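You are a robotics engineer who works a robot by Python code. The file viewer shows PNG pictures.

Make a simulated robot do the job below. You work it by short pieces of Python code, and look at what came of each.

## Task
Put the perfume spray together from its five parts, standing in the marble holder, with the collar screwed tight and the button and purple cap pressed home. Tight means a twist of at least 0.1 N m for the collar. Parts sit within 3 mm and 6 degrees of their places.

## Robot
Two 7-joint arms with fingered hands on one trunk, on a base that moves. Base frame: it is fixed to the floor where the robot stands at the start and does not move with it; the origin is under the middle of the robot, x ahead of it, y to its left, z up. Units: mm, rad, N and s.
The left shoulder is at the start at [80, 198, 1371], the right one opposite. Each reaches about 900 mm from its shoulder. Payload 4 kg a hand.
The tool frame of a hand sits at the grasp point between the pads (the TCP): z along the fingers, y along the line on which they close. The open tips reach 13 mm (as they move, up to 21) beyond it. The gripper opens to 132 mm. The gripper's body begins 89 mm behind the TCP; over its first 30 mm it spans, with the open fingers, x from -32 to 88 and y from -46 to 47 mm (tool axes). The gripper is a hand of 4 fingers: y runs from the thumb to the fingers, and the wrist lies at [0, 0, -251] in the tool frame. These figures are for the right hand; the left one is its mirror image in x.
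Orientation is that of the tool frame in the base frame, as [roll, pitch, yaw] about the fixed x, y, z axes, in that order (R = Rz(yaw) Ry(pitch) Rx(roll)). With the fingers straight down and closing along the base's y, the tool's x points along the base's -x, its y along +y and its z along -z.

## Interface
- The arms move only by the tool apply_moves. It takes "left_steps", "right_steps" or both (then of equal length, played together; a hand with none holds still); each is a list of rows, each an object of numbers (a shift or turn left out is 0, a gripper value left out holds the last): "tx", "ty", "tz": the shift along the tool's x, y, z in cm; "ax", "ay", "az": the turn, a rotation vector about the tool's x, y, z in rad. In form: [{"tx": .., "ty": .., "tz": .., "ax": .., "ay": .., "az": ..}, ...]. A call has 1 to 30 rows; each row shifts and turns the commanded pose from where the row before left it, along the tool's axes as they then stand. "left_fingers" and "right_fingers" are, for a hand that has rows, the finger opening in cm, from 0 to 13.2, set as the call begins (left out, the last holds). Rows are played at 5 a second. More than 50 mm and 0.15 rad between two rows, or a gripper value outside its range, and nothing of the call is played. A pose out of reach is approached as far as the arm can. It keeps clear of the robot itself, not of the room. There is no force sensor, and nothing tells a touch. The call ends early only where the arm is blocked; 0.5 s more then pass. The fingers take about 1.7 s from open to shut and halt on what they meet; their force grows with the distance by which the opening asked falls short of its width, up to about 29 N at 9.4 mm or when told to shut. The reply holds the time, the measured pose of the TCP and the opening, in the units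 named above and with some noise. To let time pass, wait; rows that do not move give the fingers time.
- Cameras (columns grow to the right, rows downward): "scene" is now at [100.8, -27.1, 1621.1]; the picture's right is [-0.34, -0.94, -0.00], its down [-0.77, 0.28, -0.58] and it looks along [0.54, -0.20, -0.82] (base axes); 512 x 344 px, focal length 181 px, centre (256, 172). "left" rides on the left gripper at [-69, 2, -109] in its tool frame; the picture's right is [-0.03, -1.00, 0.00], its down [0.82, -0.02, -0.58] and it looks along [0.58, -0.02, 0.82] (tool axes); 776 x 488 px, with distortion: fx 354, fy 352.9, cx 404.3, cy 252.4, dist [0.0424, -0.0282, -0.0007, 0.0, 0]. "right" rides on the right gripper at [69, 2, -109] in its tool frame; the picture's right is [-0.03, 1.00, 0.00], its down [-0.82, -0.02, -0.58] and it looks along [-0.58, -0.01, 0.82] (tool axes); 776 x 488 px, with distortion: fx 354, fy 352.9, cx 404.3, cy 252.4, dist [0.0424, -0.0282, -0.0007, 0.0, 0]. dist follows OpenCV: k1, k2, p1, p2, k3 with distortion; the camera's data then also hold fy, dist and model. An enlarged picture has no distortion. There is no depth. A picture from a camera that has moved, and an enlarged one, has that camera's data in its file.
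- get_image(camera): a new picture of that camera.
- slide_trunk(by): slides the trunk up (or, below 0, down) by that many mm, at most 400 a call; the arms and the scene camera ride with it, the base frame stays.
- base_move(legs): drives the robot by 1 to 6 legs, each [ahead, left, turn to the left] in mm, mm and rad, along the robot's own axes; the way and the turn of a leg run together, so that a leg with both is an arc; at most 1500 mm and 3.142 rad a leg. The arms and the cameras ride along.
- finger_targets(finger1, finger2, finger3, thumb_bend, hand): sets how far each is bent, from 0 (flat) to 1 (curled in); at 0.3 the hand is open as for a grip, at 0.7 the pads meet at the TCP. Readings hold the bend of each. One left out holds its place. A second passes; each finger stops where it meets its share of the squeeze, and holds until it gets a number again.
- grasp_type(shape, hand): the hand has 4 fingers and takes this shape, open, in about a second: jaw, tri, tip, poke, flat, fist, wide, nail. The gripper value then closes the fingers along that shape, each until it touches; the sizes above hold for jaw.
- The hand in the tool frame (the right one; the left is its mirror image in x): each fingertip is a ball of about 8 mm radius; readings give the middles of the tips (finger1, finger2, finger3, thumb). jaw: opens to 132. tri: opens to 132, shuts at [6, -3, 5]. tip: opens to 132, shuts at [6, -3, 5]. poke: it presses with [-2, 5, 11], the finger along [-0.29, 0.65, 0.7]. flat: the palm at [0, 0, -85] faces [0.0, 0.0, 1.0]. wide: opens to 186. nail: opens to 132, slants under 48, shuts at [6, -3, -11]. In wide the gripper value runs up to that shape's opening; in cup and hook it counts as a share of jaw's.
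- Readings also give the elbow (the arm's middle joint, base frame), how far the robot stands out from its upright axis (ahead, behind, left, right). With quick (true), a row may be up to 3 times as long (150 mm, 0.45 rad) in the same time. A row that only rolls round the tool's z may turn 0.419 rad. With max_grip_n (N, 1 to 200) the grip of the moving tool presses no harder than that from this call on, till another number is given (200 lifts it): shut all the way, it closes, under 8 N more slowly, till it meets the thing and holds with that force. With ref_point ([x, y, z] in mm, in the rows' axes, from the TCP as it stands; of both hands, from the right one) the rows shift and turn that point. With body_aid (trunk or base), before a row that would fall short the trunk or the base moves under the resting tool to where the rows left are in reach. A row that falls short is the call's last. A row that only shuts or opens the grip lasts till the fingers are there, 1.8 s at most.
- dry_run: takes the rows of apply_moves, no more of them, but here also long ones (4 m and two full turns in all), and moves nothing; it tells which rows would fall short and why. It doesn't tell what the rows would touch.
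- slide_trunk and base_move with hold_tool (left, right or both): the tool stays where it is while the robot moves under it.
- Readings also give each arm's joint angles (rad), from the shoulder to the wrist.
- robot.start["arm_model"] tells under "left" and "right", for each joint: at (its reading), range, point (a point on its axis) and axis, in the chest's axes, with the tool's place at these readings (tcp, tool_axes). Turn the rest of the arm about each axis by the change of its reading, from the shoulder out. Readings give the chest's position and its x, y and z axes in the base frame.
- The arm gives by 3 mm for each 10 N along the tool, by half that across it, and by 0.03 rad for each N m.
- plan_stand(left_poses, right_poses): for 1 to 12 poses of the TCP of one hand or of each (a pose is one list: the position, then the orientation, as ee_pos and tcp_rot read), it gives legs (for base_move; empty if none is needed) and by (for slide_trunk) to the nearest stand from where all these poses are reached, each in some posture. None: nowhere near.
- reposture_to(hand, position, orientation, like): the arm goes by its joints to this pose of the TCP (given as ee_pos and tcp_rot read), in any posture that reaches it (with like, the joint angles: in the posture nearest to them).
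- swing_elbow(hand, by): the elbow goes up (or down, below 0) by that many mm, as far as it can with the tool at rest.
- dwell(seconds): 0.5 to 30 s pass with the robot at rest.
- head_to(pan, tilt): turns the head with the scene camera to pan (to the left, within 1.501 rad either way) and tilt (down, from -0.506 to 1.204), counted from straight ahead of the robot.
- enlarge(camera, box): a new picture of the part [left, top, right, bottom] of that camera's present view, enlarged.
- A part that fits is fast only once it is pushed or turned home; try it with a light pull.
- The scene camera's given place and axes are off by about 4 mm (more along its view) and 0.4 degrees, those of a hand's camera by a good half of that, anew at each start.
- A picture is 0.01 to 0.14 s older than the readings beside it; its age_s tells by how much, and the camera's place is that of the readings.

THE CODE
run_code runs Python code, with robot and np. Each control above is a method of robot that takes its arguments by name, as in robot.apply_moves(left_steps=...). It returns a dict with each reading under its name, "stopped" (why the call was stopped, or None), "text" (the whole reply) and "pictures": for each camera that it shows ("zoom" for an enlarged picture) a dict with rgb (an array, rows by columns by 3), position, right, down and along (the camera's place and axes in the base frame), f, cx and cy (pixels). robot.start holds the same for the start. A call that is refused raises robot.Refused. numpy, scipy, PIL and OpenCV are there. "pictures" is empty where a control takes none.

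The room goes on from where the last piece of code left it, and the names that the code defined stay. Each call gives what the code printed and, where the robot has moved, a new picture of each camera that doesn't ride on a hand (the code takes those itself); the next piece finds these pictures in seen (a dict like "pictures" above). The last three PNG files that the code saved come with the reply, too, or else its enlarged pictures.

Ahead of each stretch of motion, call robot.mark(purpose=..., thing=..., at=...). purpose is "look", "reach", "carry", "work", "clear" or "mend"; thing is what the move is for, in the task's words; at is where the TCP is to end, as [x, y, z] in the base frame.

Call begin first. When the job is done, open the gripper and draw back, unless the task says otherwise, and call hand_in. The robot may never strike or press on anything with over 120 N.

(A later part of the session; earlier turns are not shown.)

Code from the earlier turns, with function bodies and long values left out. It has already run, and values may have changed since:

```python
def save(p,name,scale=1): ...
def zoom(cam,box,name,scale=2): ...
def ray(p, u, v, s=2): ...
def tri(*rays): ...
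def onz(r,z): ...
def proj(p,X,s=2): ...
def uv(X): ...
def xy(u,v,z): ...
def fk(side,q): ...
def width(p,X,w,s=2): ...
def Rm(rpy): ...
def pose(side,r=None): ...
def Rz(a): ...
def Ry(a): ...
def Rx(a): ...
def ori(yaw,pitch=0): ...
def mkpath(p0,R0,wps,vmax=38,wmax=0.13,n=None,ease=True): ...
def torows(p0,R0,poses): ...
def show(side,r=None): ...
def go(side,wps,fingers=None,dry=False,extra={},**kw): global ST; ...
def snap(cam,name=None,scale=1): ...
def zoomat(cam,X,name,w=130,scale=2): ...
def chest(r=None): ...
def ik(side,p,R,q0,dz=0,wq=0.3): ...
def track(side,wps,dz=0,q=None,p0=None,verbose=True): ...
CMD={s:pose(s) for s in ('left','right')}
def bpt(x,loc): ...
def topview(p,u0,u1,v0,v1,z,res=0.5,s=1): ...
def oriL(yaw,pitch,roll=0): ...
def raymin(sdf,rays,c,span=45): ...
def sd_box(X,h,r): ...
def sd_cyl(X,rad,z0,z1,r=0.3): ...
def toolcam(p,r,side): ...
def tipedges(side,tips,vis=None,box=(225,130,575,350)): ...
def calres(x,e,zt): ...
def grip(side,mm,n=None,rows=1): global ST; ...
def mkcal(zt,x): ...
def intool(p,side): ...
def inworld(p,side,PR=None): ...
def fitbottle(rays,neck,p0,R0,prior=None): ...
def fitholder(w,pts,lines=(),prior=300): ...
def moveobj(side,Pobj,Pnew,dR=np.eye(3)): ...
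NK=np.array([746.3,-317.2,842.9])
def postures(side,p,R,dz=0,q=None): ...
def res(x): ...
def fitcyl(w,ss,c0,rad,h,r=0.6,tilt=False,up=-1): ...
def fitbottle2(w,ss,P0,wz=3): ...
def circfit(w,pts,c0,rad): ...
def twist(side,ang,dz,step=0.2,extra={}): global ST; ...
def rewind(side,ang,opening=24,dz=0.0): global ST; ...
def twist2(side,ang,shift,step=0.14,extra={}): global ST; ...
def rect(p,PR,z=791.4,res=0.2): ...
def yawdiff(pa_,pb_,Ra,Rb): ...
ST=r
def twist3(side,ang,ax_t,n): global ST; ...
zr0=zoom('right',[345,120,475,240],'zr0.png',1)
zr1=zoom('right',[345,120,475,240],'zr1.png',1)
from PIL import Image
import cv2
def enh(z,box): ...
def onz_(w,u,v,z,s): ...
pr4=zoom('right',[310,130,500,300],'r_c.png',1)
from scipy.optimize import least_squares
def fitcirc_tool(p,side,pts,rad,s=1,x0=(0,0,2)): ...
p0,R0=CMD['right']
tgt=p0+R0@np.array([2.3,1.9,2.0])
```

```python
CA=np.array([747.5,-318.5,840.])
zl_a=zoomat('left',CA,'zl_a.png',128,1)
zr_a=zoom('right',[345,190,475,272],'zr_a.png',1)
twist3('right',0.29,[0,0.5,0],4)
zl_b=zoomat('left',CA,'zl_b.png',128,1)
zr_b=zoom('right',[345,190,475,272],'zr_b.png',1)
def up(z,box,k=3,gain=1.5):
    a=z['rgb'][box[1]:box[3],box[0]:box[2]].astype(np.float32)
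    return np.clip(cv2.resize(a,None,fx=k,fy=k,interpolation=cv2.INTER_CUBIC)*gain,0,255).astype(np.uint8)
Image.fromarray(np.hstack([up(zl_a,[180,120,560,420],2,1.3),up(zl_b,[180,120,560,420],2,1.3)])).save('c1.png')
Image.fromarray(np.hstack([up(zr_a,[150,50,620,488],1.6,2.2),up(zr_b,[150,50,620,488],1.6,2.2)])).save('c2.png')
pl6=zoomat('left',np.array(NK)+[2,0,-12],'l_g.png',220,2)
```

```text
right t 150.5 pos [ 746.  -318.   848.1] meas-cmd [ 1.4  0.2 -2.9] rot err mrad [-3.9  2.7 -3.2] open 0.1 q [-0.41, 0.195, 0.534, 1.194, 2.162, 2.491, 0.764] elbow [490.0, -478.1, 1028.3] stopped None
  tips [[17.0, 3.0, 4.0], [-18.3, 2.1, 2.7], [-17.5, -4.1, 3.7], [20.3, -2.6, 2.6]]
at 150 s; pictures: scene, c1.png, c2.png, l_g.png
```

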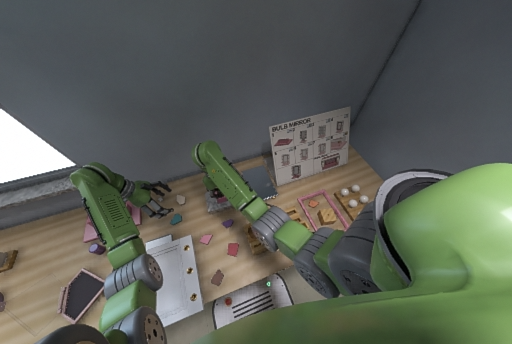

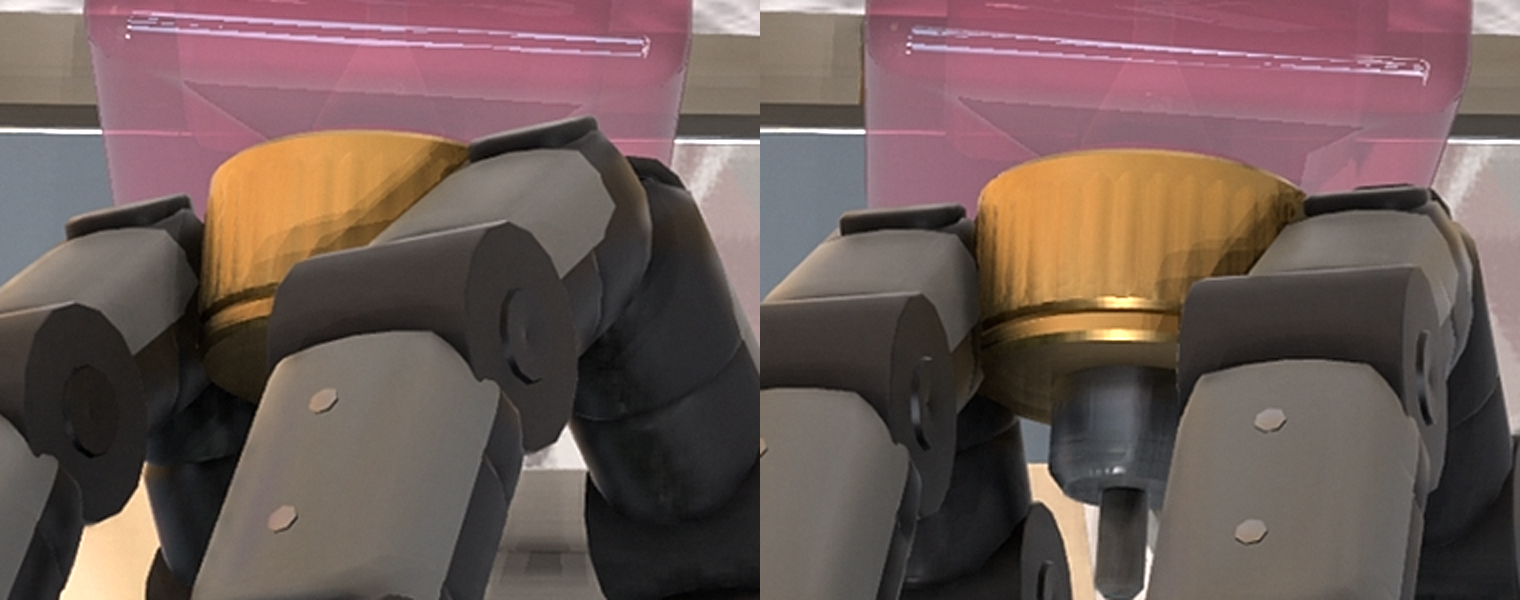

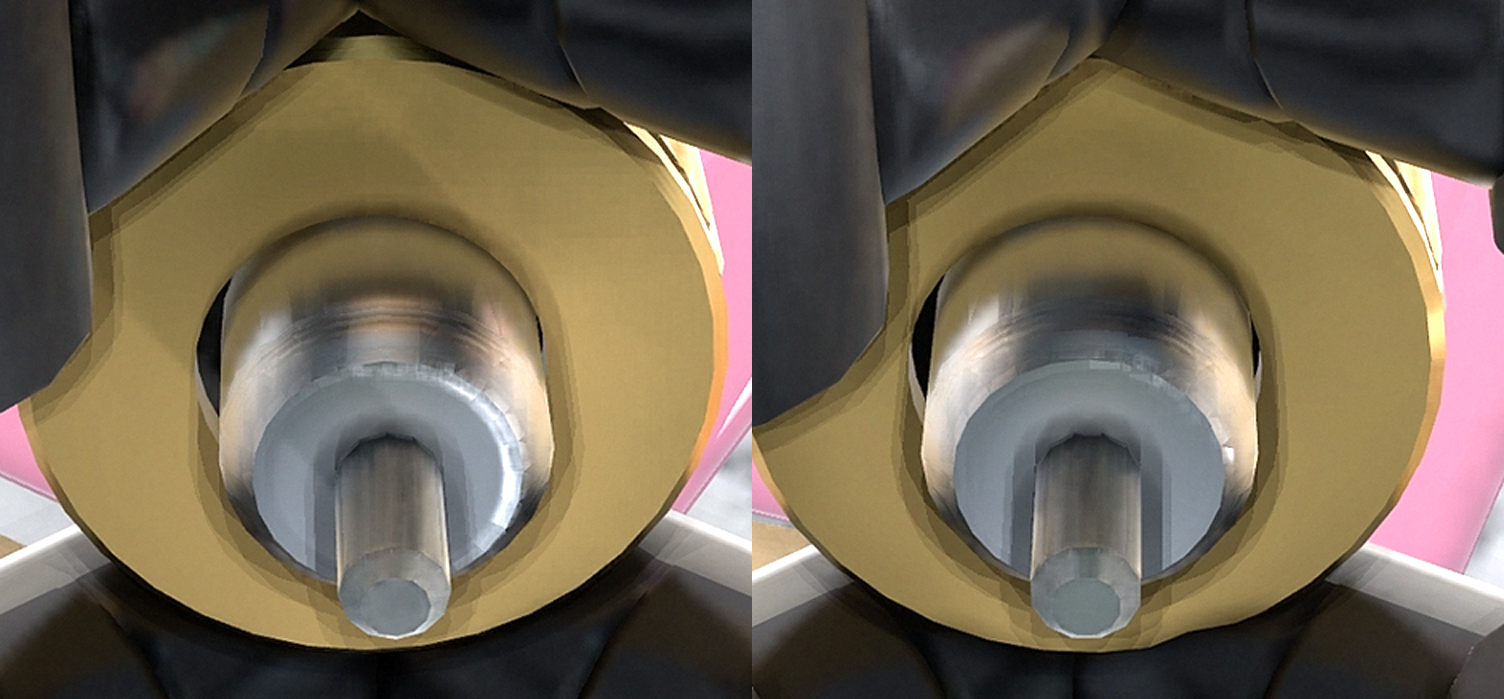

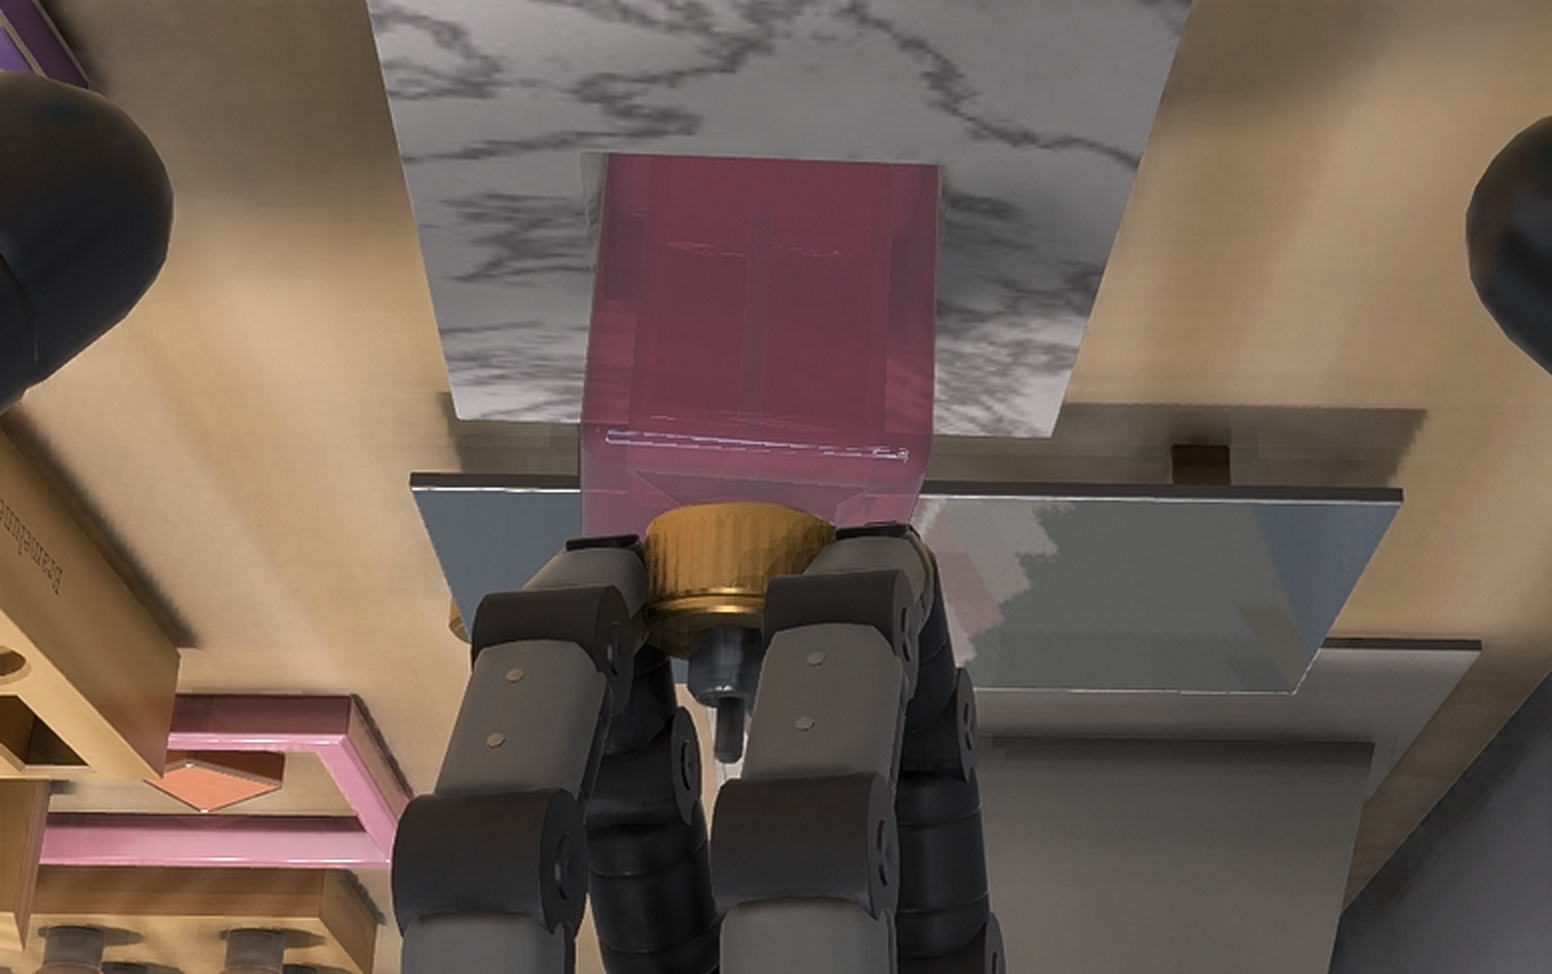

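```python
box=[int(x) for x in (proj(snap('left'),CA,1)[0]-64,proj(snap('left'),CA,1)[1]-40)]; box=box+[box[0]+128,box[1]+80]; print(box)
zl_b=zoom('left',box,'zl_b.png',1)
twist3('right',0.1,[0,0.5,0],2)
zl_c=zoom('left',box,'zl_c.png',1)
def enh2(z,box,k=4,g_=7):
    a=z['rgb'][box[1]:box[3],box[0]:box[2]].astype(np.float32)
    g=a.mean(2); g=g-cv2.GaussianBlur(g,(0,0),9); g=np.clip(128+g*g_,0,255).astype(np.uint8)
    return cv2.resize(g,None,fx=k,fy=k,interpolation=cv2.INTER_CUBIC)
Image.fromarray(np.vstack([enh2(zl_b,[210,110,550,240]),enh2(zl_c,[210,110,550,240])])).save('c1.png')
```

```text
[325, 271, 453, 351]
right t 151.4 pos [ 746.2 -318.4  847.8] meas-cmd [ 1.6 -0.2 -3.2] rot err mrad [ 2.5  0.8 -1.2] open 0.1 q [-0.407, 0.201, 0.515, 1.211, 2.164, 2.492, 0.86] elbow [491.9, -479.3, 1025.6] stopped None
  tips [[17.2, 1.6, 1.2], [-18.3, 2.1, 2.7], [-17.5, -4.1, 3.7], [20.2, -3.8, 5.1]]
at 151 s; pictures: scene, zl_b.png, zl_c.png, c1.png
```

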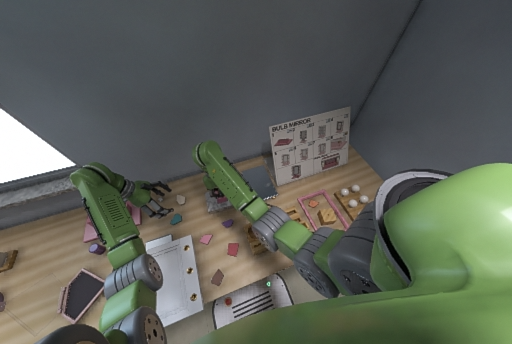

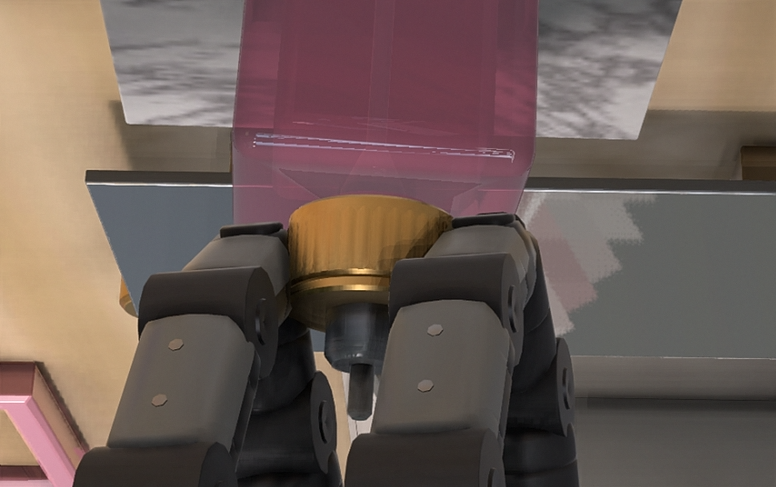

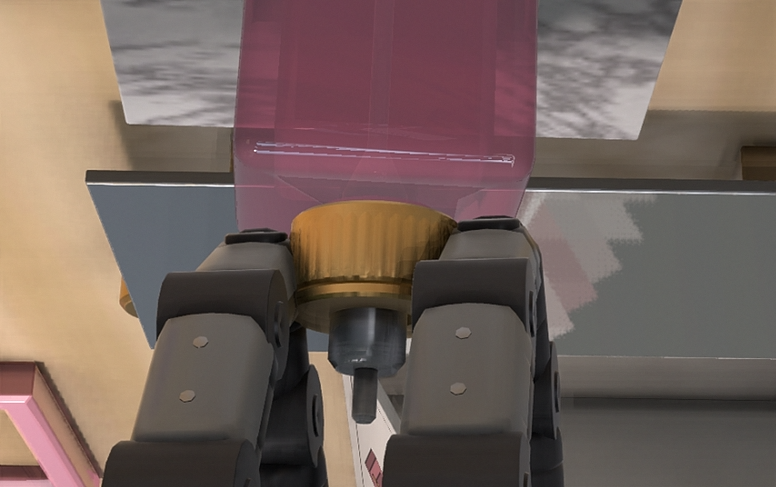

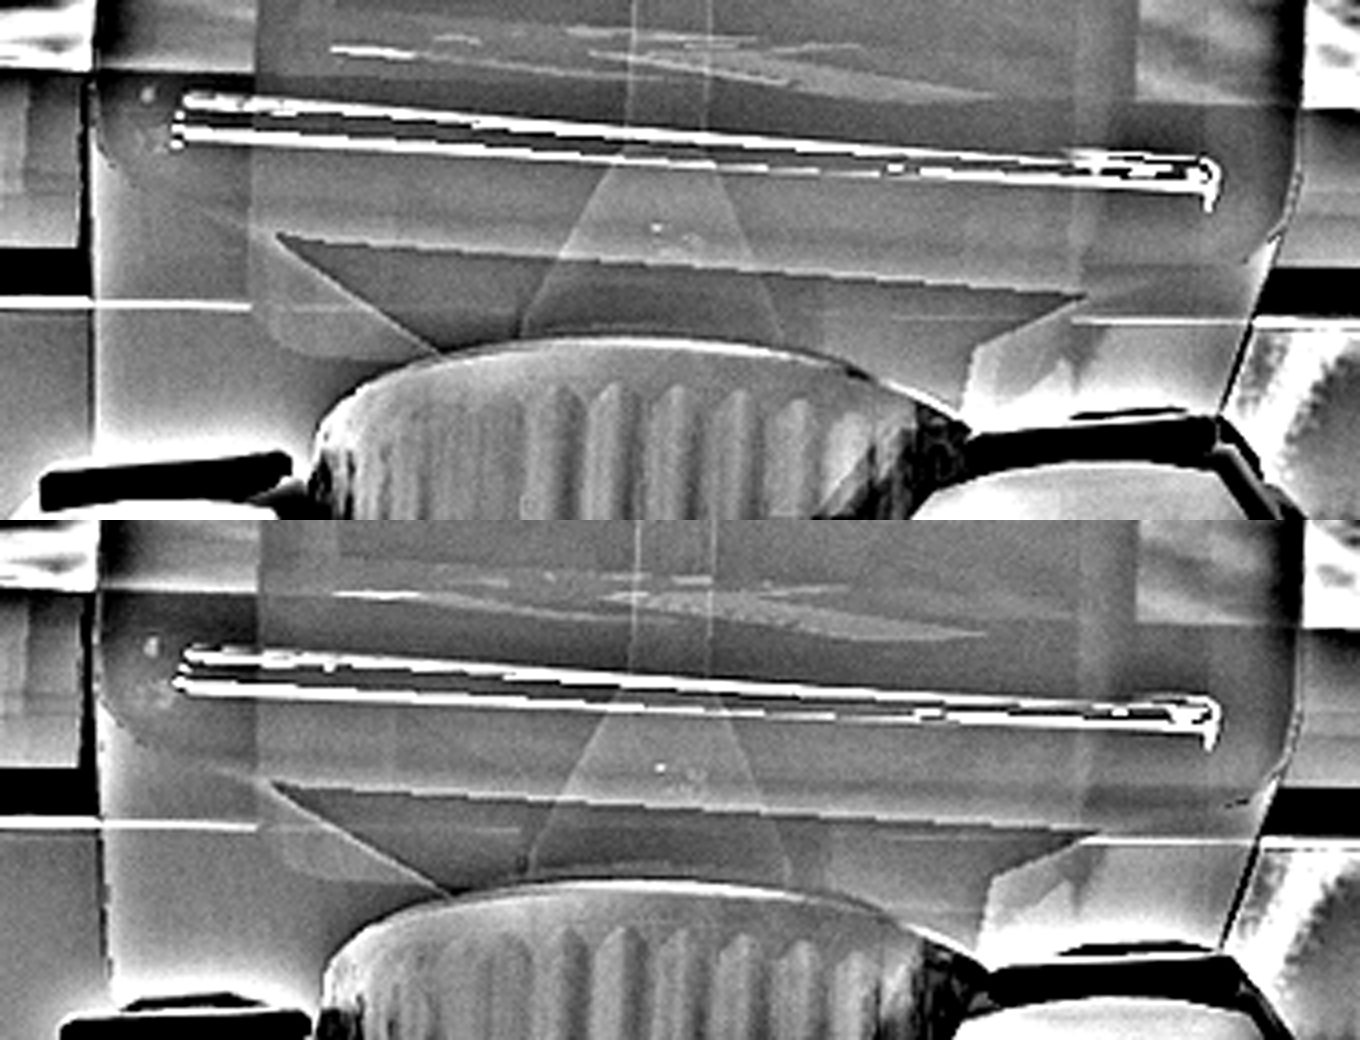

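```python
def many(cam,n=6):
    ims=[];rs=[]
    for i in range(n):
        r=robot.get_image(camera=cam); ims.append(r['pictures'][cam]['rgb'].astype(np.float32)); rs.append(r)
    p=dict(rs[-1]['pictures'][cam]); p['rgb']=np.mean(ims,0).astype(np.uint8); return p,rs
pA,rA=many('right')
print([ (r.get('right_tcp_rot'),r.get('time')) for r in rA])
robot.mark(purpose='clear',thing='collar',at=[float(x) for x in CMD['right'][0]])
grip('right',22)
pB,rB=many('right')
print([ (r.get('right_tcp_rot'),r.get('time')) for r in rB])
def posedelta(pA,pB,side='right',mask=None):
    gA=cv2.cvtColor(pA['rgb'],cv2.COLOR_RGB2GRAY); gB=cv2.cvtColor(pB['rgb'],cv2.COLOR_RGB2GRAY)
    if mask is None:
        mask=((cv2.erode(gA,np.ones((25,25),np.uint8))>48)&(cv2.erode(gB,np.ones((25,25),np.uint8))>48)).astype(np.uint8)
    pts=cv2.goodFeaturesToTrack(gA,300,0.01,8,mask=mask)
    q,st,er=cv2.calcOpticalFlowPyrLK(gA,gB,pts,None,winSize=(17,17),maxLevel=2)
    pts=pts[st[:,0]==1,0]; q=q[st[:,0]==1,0]
    return pts,q
pts,q=posedelta(pA,pB)
im=pA['rgb'].copy()
for a,b in zip(pts,q): cv2.line(im,tuple(int(x) for x in a),tuple(int(x) for x in a+(b-a)*15),(0,255,0),1); cv2.circle(im,tuple(int(x) for x in a),2,(255,0,0))
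Image.fromarray(im).resize((1552,976)).save('flow.png')
pl7=zoom('left',box,'zl_d.png',1)
```

```text
[(None, None), (None, None), (None, None), (None, None), (None, None), (None, None)]
right t 152.6 pos [ 747.8 -318.5  848.2] meas-cmd [ 3.2 -0.3 -2.8] rot err mrad [ 0.4  4.3 -3.2] open 22.8 q [-0.407, 0.202, 0.517, 1.21, 2.164, 2.494, 0.86] elbow [491.9, -479.3, 1025.6] stopped None
  tips [[18.2, 19.4, 5.0], [-18.2, 20.7, 5.5], [-18.0, -18.8, 4.8], [18.3, -18.7, 4.6]] bend [0.63, 0.63, 0.63, 0.63]
[(None, None), (None, None), (None, None), (None, None), (None, None), (None, None)]
at 153 s; pictures: scene, flow.png, zl_d.png
```

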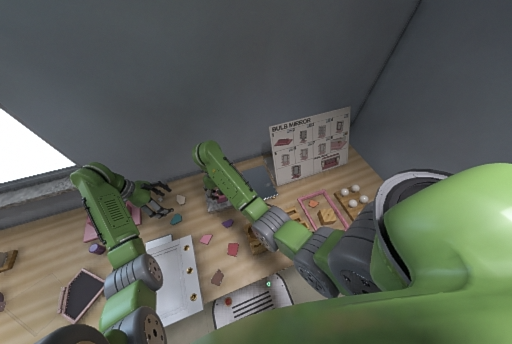

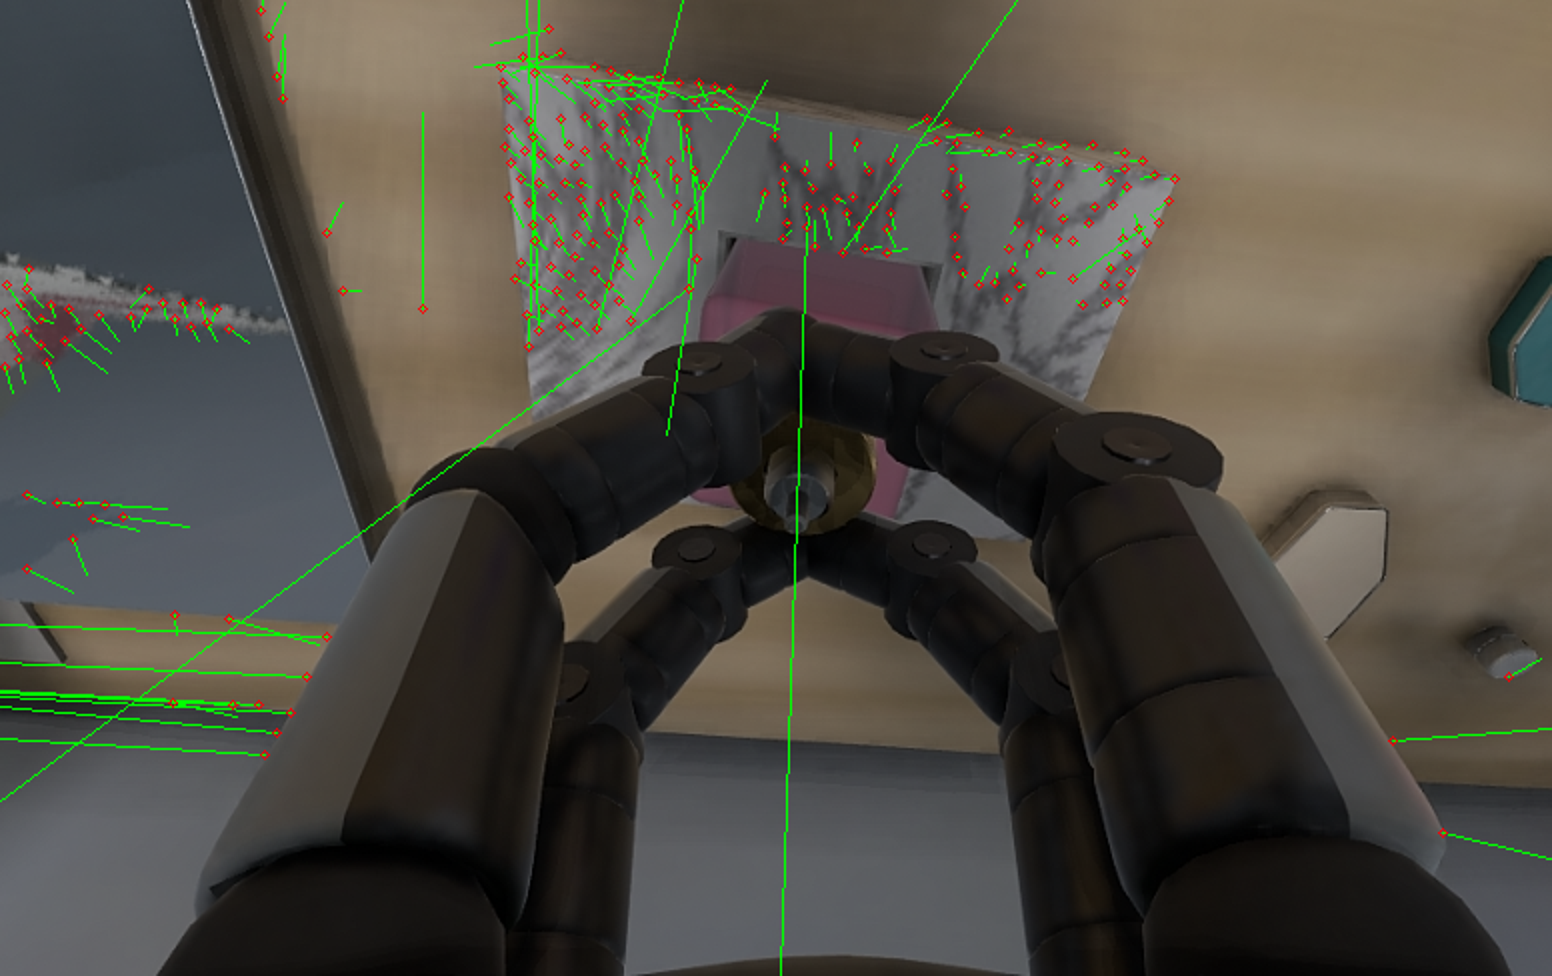

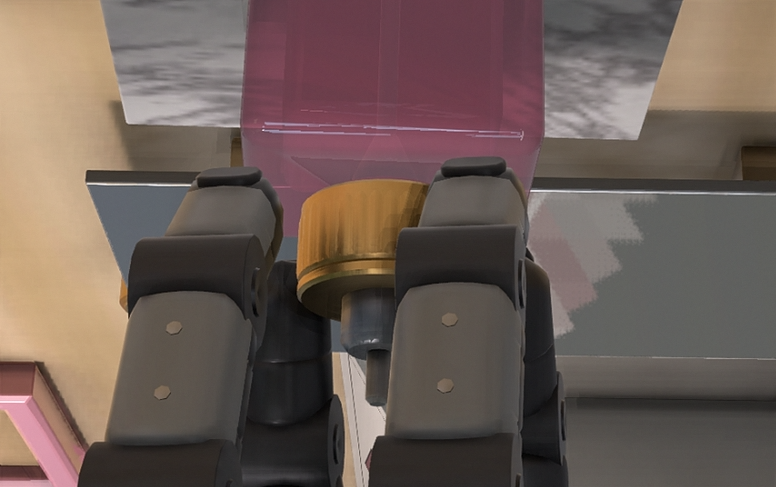

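```python
from scipy.spatial.transform import Rotation as Rot
P_,R_=pose('right')
wA=inworld(pA,'right',(P_,R_))
def solve_delta(pts,q,Z,wA,P_,R_,side='right'):
    X=np.array([onz(ray(wA,u,v,1),z) for (u,v),z in zip(pts,Z)])
    def res(x):
        w=inworld(pA,side,(P_+R_@x[:3],R_@Rot.from_rotvec(x[3:]/1000).as_matrix()))
        return np.concatenate([np.array(proj(w,Xi,1))[:2]-np.array(proj(wA,Xi,1))[:2]-(qi-pi) for Xi,qi,pi in zip(X,q,pts)])
    r=least_squares(res,np.zeros(6),loss='cauchy',f_scale=0.12)
    J=r.jac; cov=np.linalg.inv(J.T@J)*0.12**2
    return r.x,np.sqrt(np.diag(cov)),np.median(np.abs(r.fun))
gA=cv2.cvtColor(pA['rgb'],cv2.COLOR_RGB2GRAY).astype(np.float32); gB=cv2.cvtColor(pB['rgb'],cv2.COLOR_RGB2GRAY).astype(np.float32)
def ecc(u,v,h=10):
    a=gA[v-h:v+h+1,u-h:u+h+1]; b=gB[v-h-4:v+h+5,u-h-4:u+h+5]
    M=np.array([[1,0,4],[0,1,4]],np.float32)
    try: cc,M=cv2.findTransformECC(a,b,M,cv2.MOTION_TRANSLATION,(3,60,1e-5),None,1)
    except Exception: return None
    return cc,M[0,2]-4,M[1,2]-4
L=[(268,60),(268,90),(275,120),(280,145),(295,70),(295,100),(305,125),(320,70),(325,95),(395,95),(420,100),(440,95),(410,80),(485,105),(520,100),(530,120),(505,135),(550,110),(545,135),(560,95)]
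Z=[791.4]*len(L)
L+=[(760,170),(757,192),(672,255),(688,262),(748,325)]; Z+=[764,764,765,765,772]
PP=[];QQ=[];ZZ=[]
for (u,v),z in zip(L,Z):
    e=ecc(u,v)
    if e: print(u,v,np.round(e,2)); 
    if e and e[0]>0.95: PP.append((u,v));QQ.append((u+e[1],v+e[2]));ZZ.append(z)
print(solve_delta(np.array(PP,float),np.array(QQ),ZZ,wA,P_,R_))
```

```text
268 60 [1.  0.5 0.6]
268 90 [1.  0.5 0.5]
275 120 [1.  0.4 0.5]
280 145 [1.  0.5 0.3]
295 70 [1.  0.4 0.5]
295 100 [1.  0.3 0.5]
305 125 [1.  0.3 0.3]
320 70 [1.  0.3 0.5]
325 95 [1.  0.3 0.4]
395 95 [1.  0.1 0.3]
420 100 [1.  0.1 0.3]
440 95 [1.  0.  0.2]
410 80 [1.  0.1 0.2]
485 105 [ 1.  -0.   0.2]
520 100 [ 1.  -0.1  0.1]
530 120 [ 1.  -0.1  0.1]
505 135 [ 1.  -0.   0.1]
550 110 [ 1.  -0.1  0.1]
545 135 [ 1. -0.  0.]
560 95 [ 1.  -0.2  0.1]
760 170 [ 1.  -0.  -0.4]
757 192 [ 1.   0.1 -0.2]
672 255 [ 1.  10.1  0.5]
688 262 [ 1.   0.2 -0.2]
748 325 [ 1.   0.4 -0.1]
(array([ 0.1, -0.1, -0.2,  0.1,  1.5,  1.3]), array([0. , 0. , 0.1, 0.4, 0.8, 0.2]), np.float64(0.018417798667101692))
at 153 s; pictures: none, as the robot has not moved
```

```python
pr5=zoom('right',[310,130,500,300],'r_c.png',2)
def collar_fit(p,x0,side='right',rad=13.55,show_=None):
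    # fit silhouette of far rim by colour mask edge
    rgb=p['rgb'].astype(int); 
    return None
print(pose('right'),CMD['right'])
```

```text
(array([ 747.8, -318.5,  848.2]), array([[-1. , -0.3, -0. ],
       [-0.3,  1. ,  0. ],
       [ 0. ,  0. , -1. ]])) (array([ 744.6, -318.2,  851. ]), array([[-1. , -0.3,  0. ],
       [-0.3,  1. ,  0. ],
       [ 0. ,  0. , -1. ]]))
at 153 s; pictures: r_c.png
```

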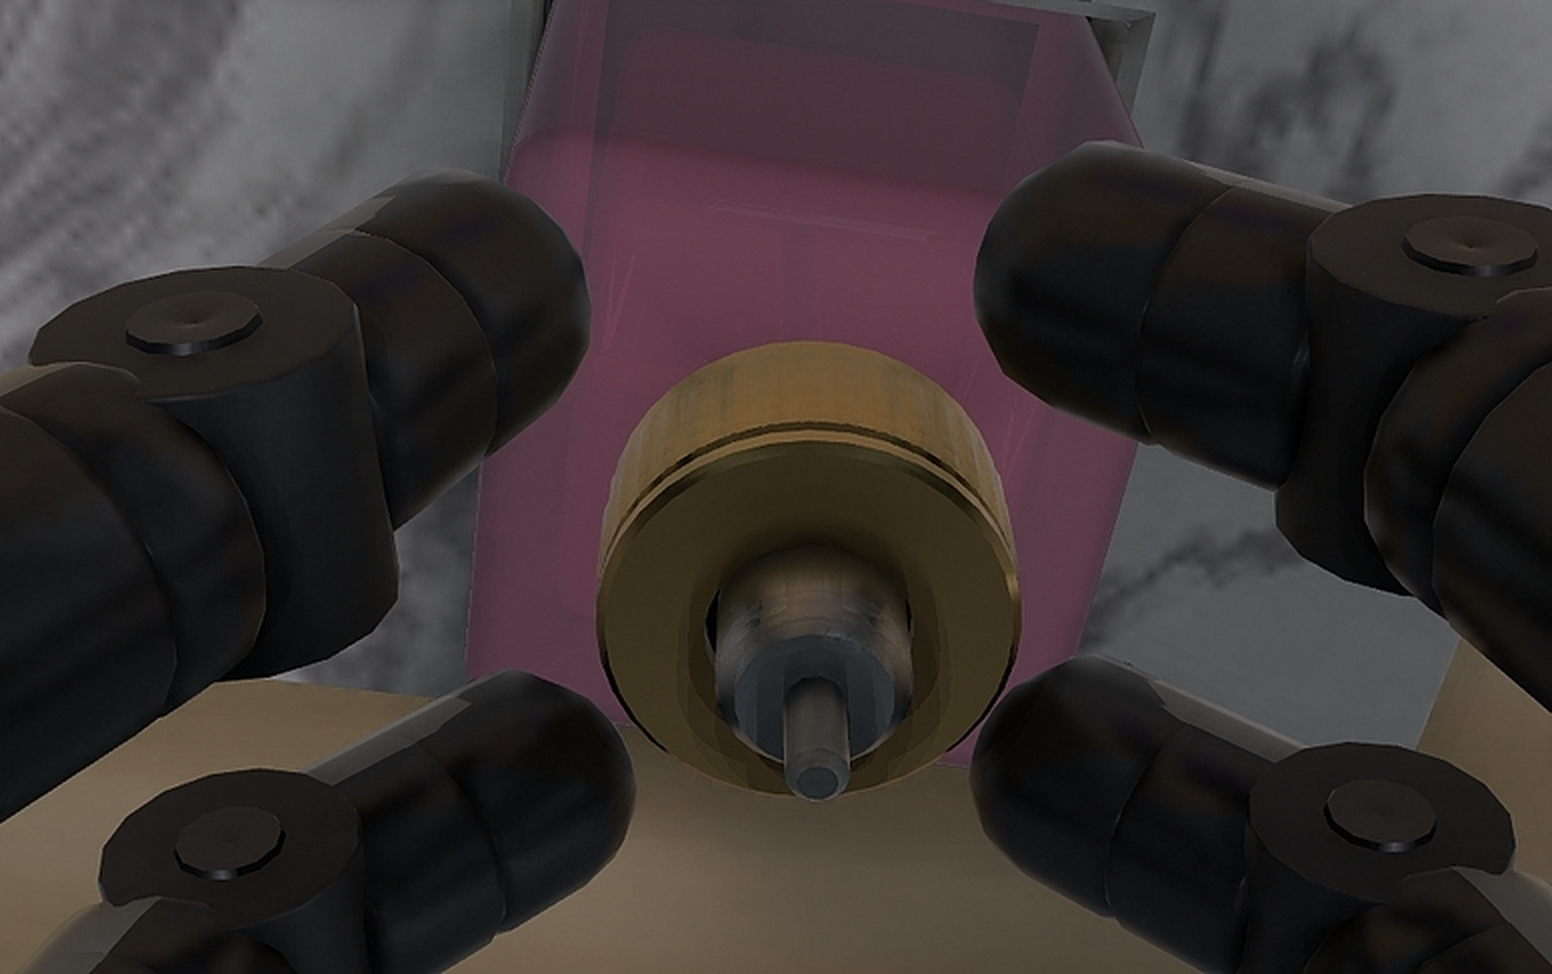

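```python
cfit,_=fitcirc_tool(pr5,'right',[(597,610),(1022,610),(808,432),(810,797),(660,742),(958,745),(660,487),(958,487)],13.55,2); print(cfit,_)
# same fit for the earlier pinch picture, as reference
print(fitcirc_tool(zr0,'right',[(233,345),(543,335),(388,157),(390,448),(280,412),(497,410)],13.55,1,(18,0,3)))
print(fitcirc_tool(zr1,'right',[(237,343),(547,333),(392,153),(392,444),(283,409),(500,407)],13.55,1,(18,0,3)))
```

```text
[-2.1  1.1  1. ] [-0.1 -0.1  0.2  0.2 -0.2  0.1  0.1 -0.2]
(array([13.5,  1.1,  3.8]), array([ 0. , -0.1, -0. , -0.1, -0. ,  0.1]))
(array([13.8,  1.4,  3.8]), array([ 0. , -0. , -0. , -0.1,  0.1,  0.1]))
at 153 s; pictures: none, as the robot has not moved
```

```python
q=intool(pr5,'right')
im=cv2.resize(pr5['rgb'],None,fx=2,fy=2,interpolation=cv2.INTER_CUBIC); im=np.clip(im*1.8,0,255).astype(np.uint8)
for t in [[18,19.4,5],[-18,19.4,5],[-18,-19.4,5],[18,-19.4,5]]:
    t=np.array(t,float); c=proj(q,t,2); 
    d=t-q['position']; d/=np.linalg.norm(d); e1=np.cross(d,[0,1,0]); e1/=np.linalg.norm(e1); e2=np.cross(d,e1)
    pts_=np.array([proj(q,t+8*(np.cos(a)*e1+np.sin(a)*e2),2)[:2] for a in np.linspace(0,6.283,60)]).astype(np.int32)
    cv2.polylines(im,[pts_],True,(0,255,0),1)
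for z,r in ((cfit[2],13.55),(cfit[2]+13,13.55)):
    pts_=np.array([proj(q,np.array([cfit[0]+r*np.cos(a),cfit[1]+r*np.sin(a),z]),2)[:2] for a in np.linspace(0,6.283,60)]).astype(np.int32)
    cv2.polylines(im,[pts_],True,(255,0,0),1)
Image.fromarray(im).save('ov.png')
```

```text
at 153 s; pictures: ov.png
```

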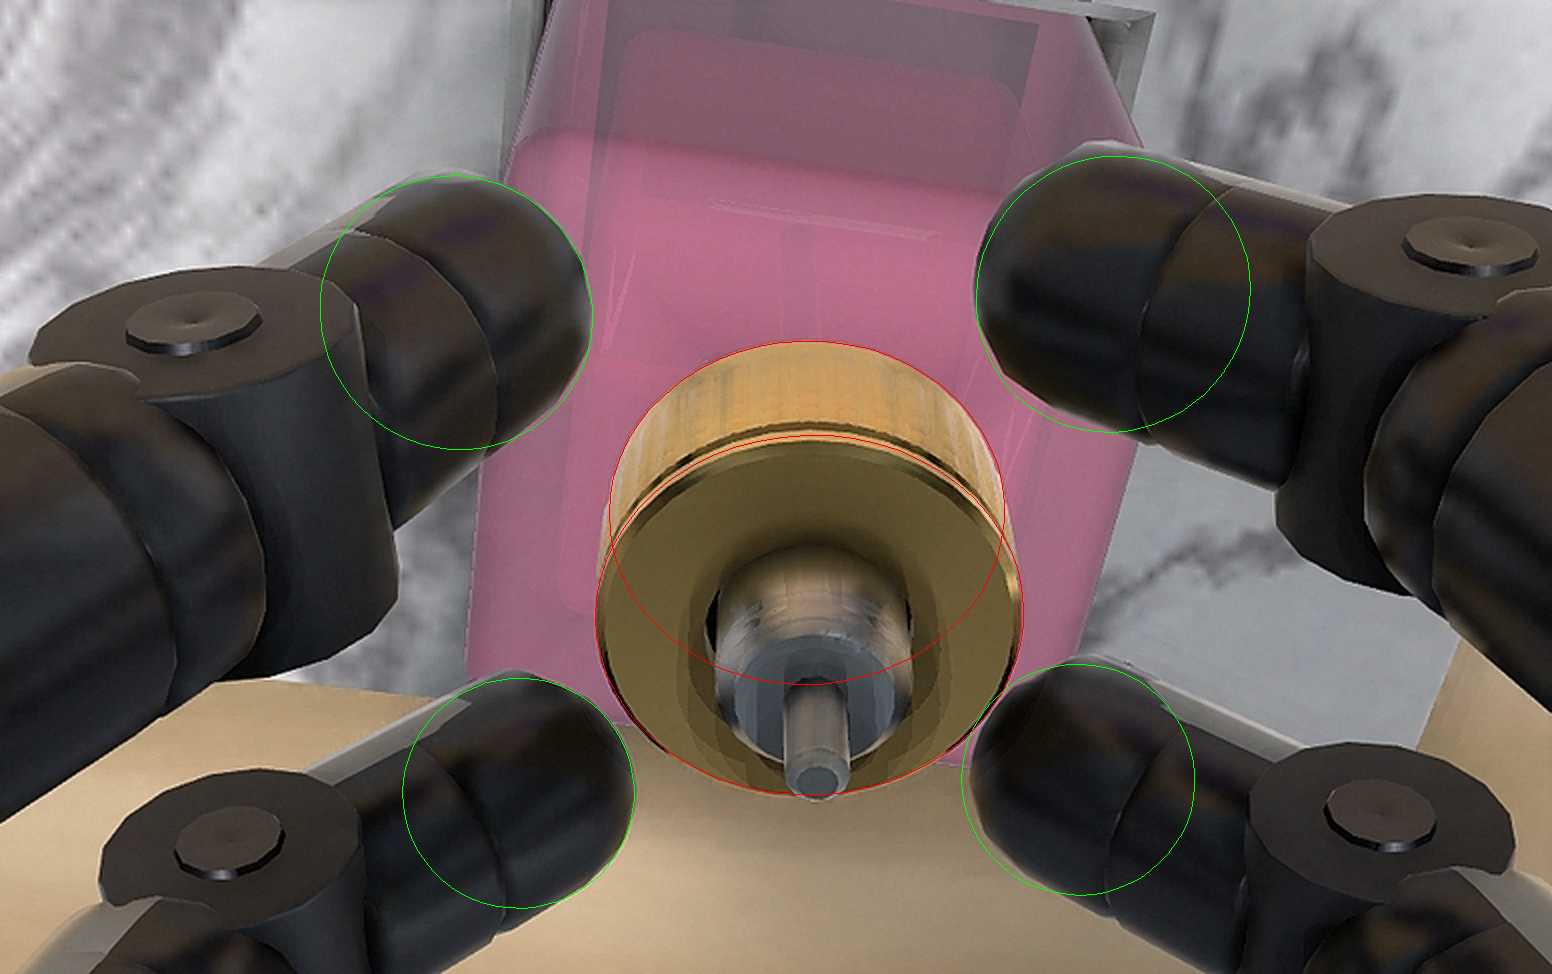

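```python
p0,R0=CMD['right']; tgt=p0+R0@np.array([-20.4,0.9,0.0])
robot.mark(purpose='work',thing='collar',at=[float(x) for x in tgt])
go('right',[(tgt,R0)],fingers=34,vmax=4.2)
pr6=zoom('right',[330,120,490,240],'r_c.png',2)
pl8=zoom('left',box,'zl_d.png',1)
```

```text
right t 154.4 pos [ 764.7 -312.7  848.2] meas-cmd [ 0.9 -1.4 -2.8] rot err mrad [ 0.6  3.3 -3.2] open 34.3 q [-0.398, 0.286, 0.464, 1.152, 2.201, 2.443, 0.89] elbow [505.0, -473.2, 1036.8] stopped None
at 154 s; pictures: scene, r_c.png, zl_d.png
```

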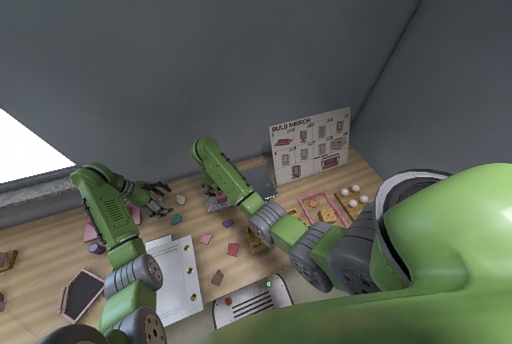

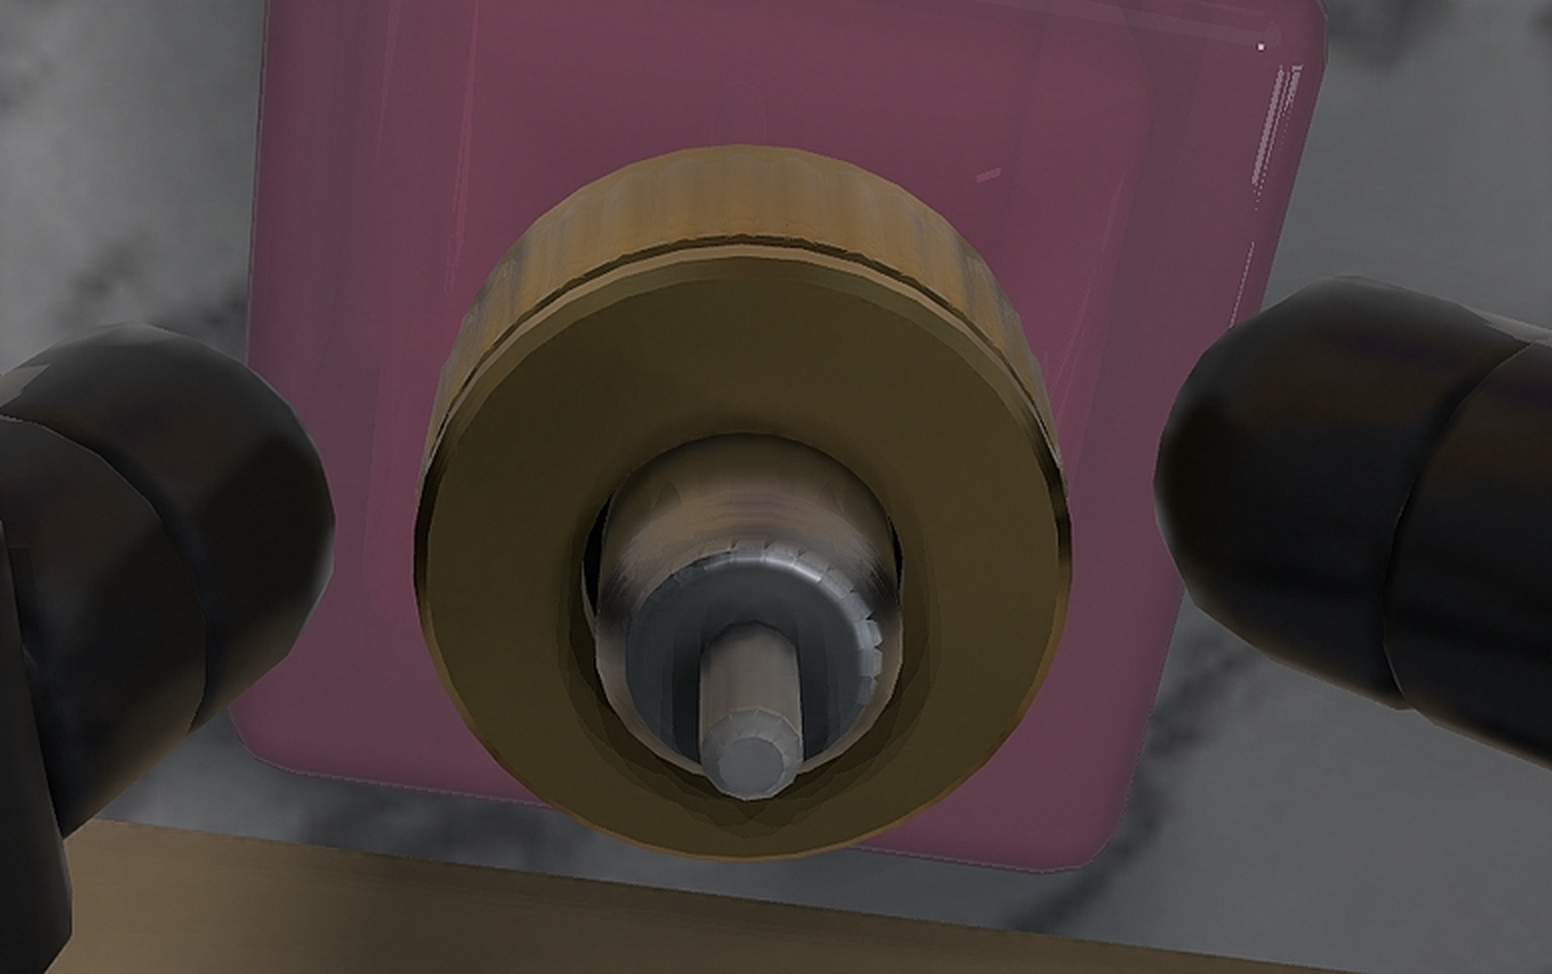

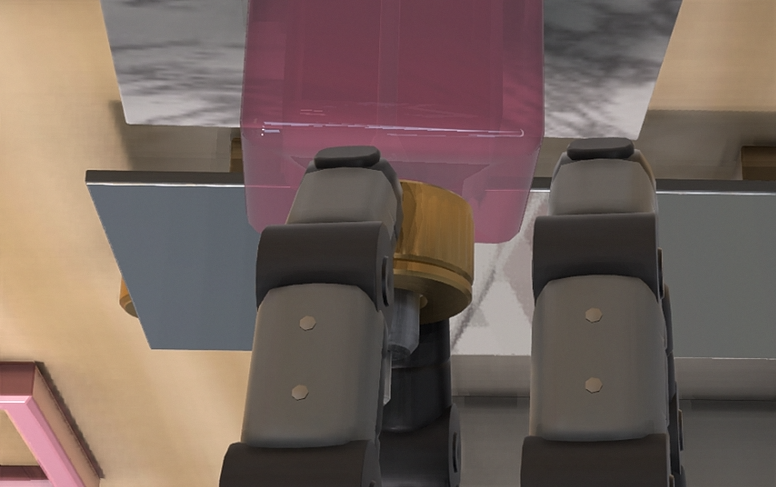

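```python
cfit,e=fitcirc_tool(pr6,'right',[(414,555),(1072,540),(742,248),(745,862),(510,775),(978,772),(505,338),(975,330)],13.55,2,(18,0,1)); print(cfit,e)
if abs(cfit[0]-18)<1.3:
    grip('right',0,29)
    RB=[345,120,475,240]
    za=zoom('right',RB,'za.png',2)
```

```text
[17.2 -0.2  0.9] [-0.2 -0.2  0.   0.1  0.   0.   0.1  0.1]
right t 155.5 pos [ 764.6 -310.2  848.6] meas-cmd [ 0.8  1.1 -2.4] rot err mrad [ 0.4  4.3 -3.2] open 19.2 q [-0.4, 0.288, 0.463, 1.15, 2.204, 2.442, 0.894] elbow [511.4, -474.1, 1034.9] stopped None
  tips [[17.6, 19.9, 4.6], [-18.1, 11.8, 5.6], [-18.6, -12.2, 4.9], [19.1, -21.2, 6.2]] bend [0.63, 0.67, 0.67, 0.63]
at 155 s; pictures: scene, za.png
```

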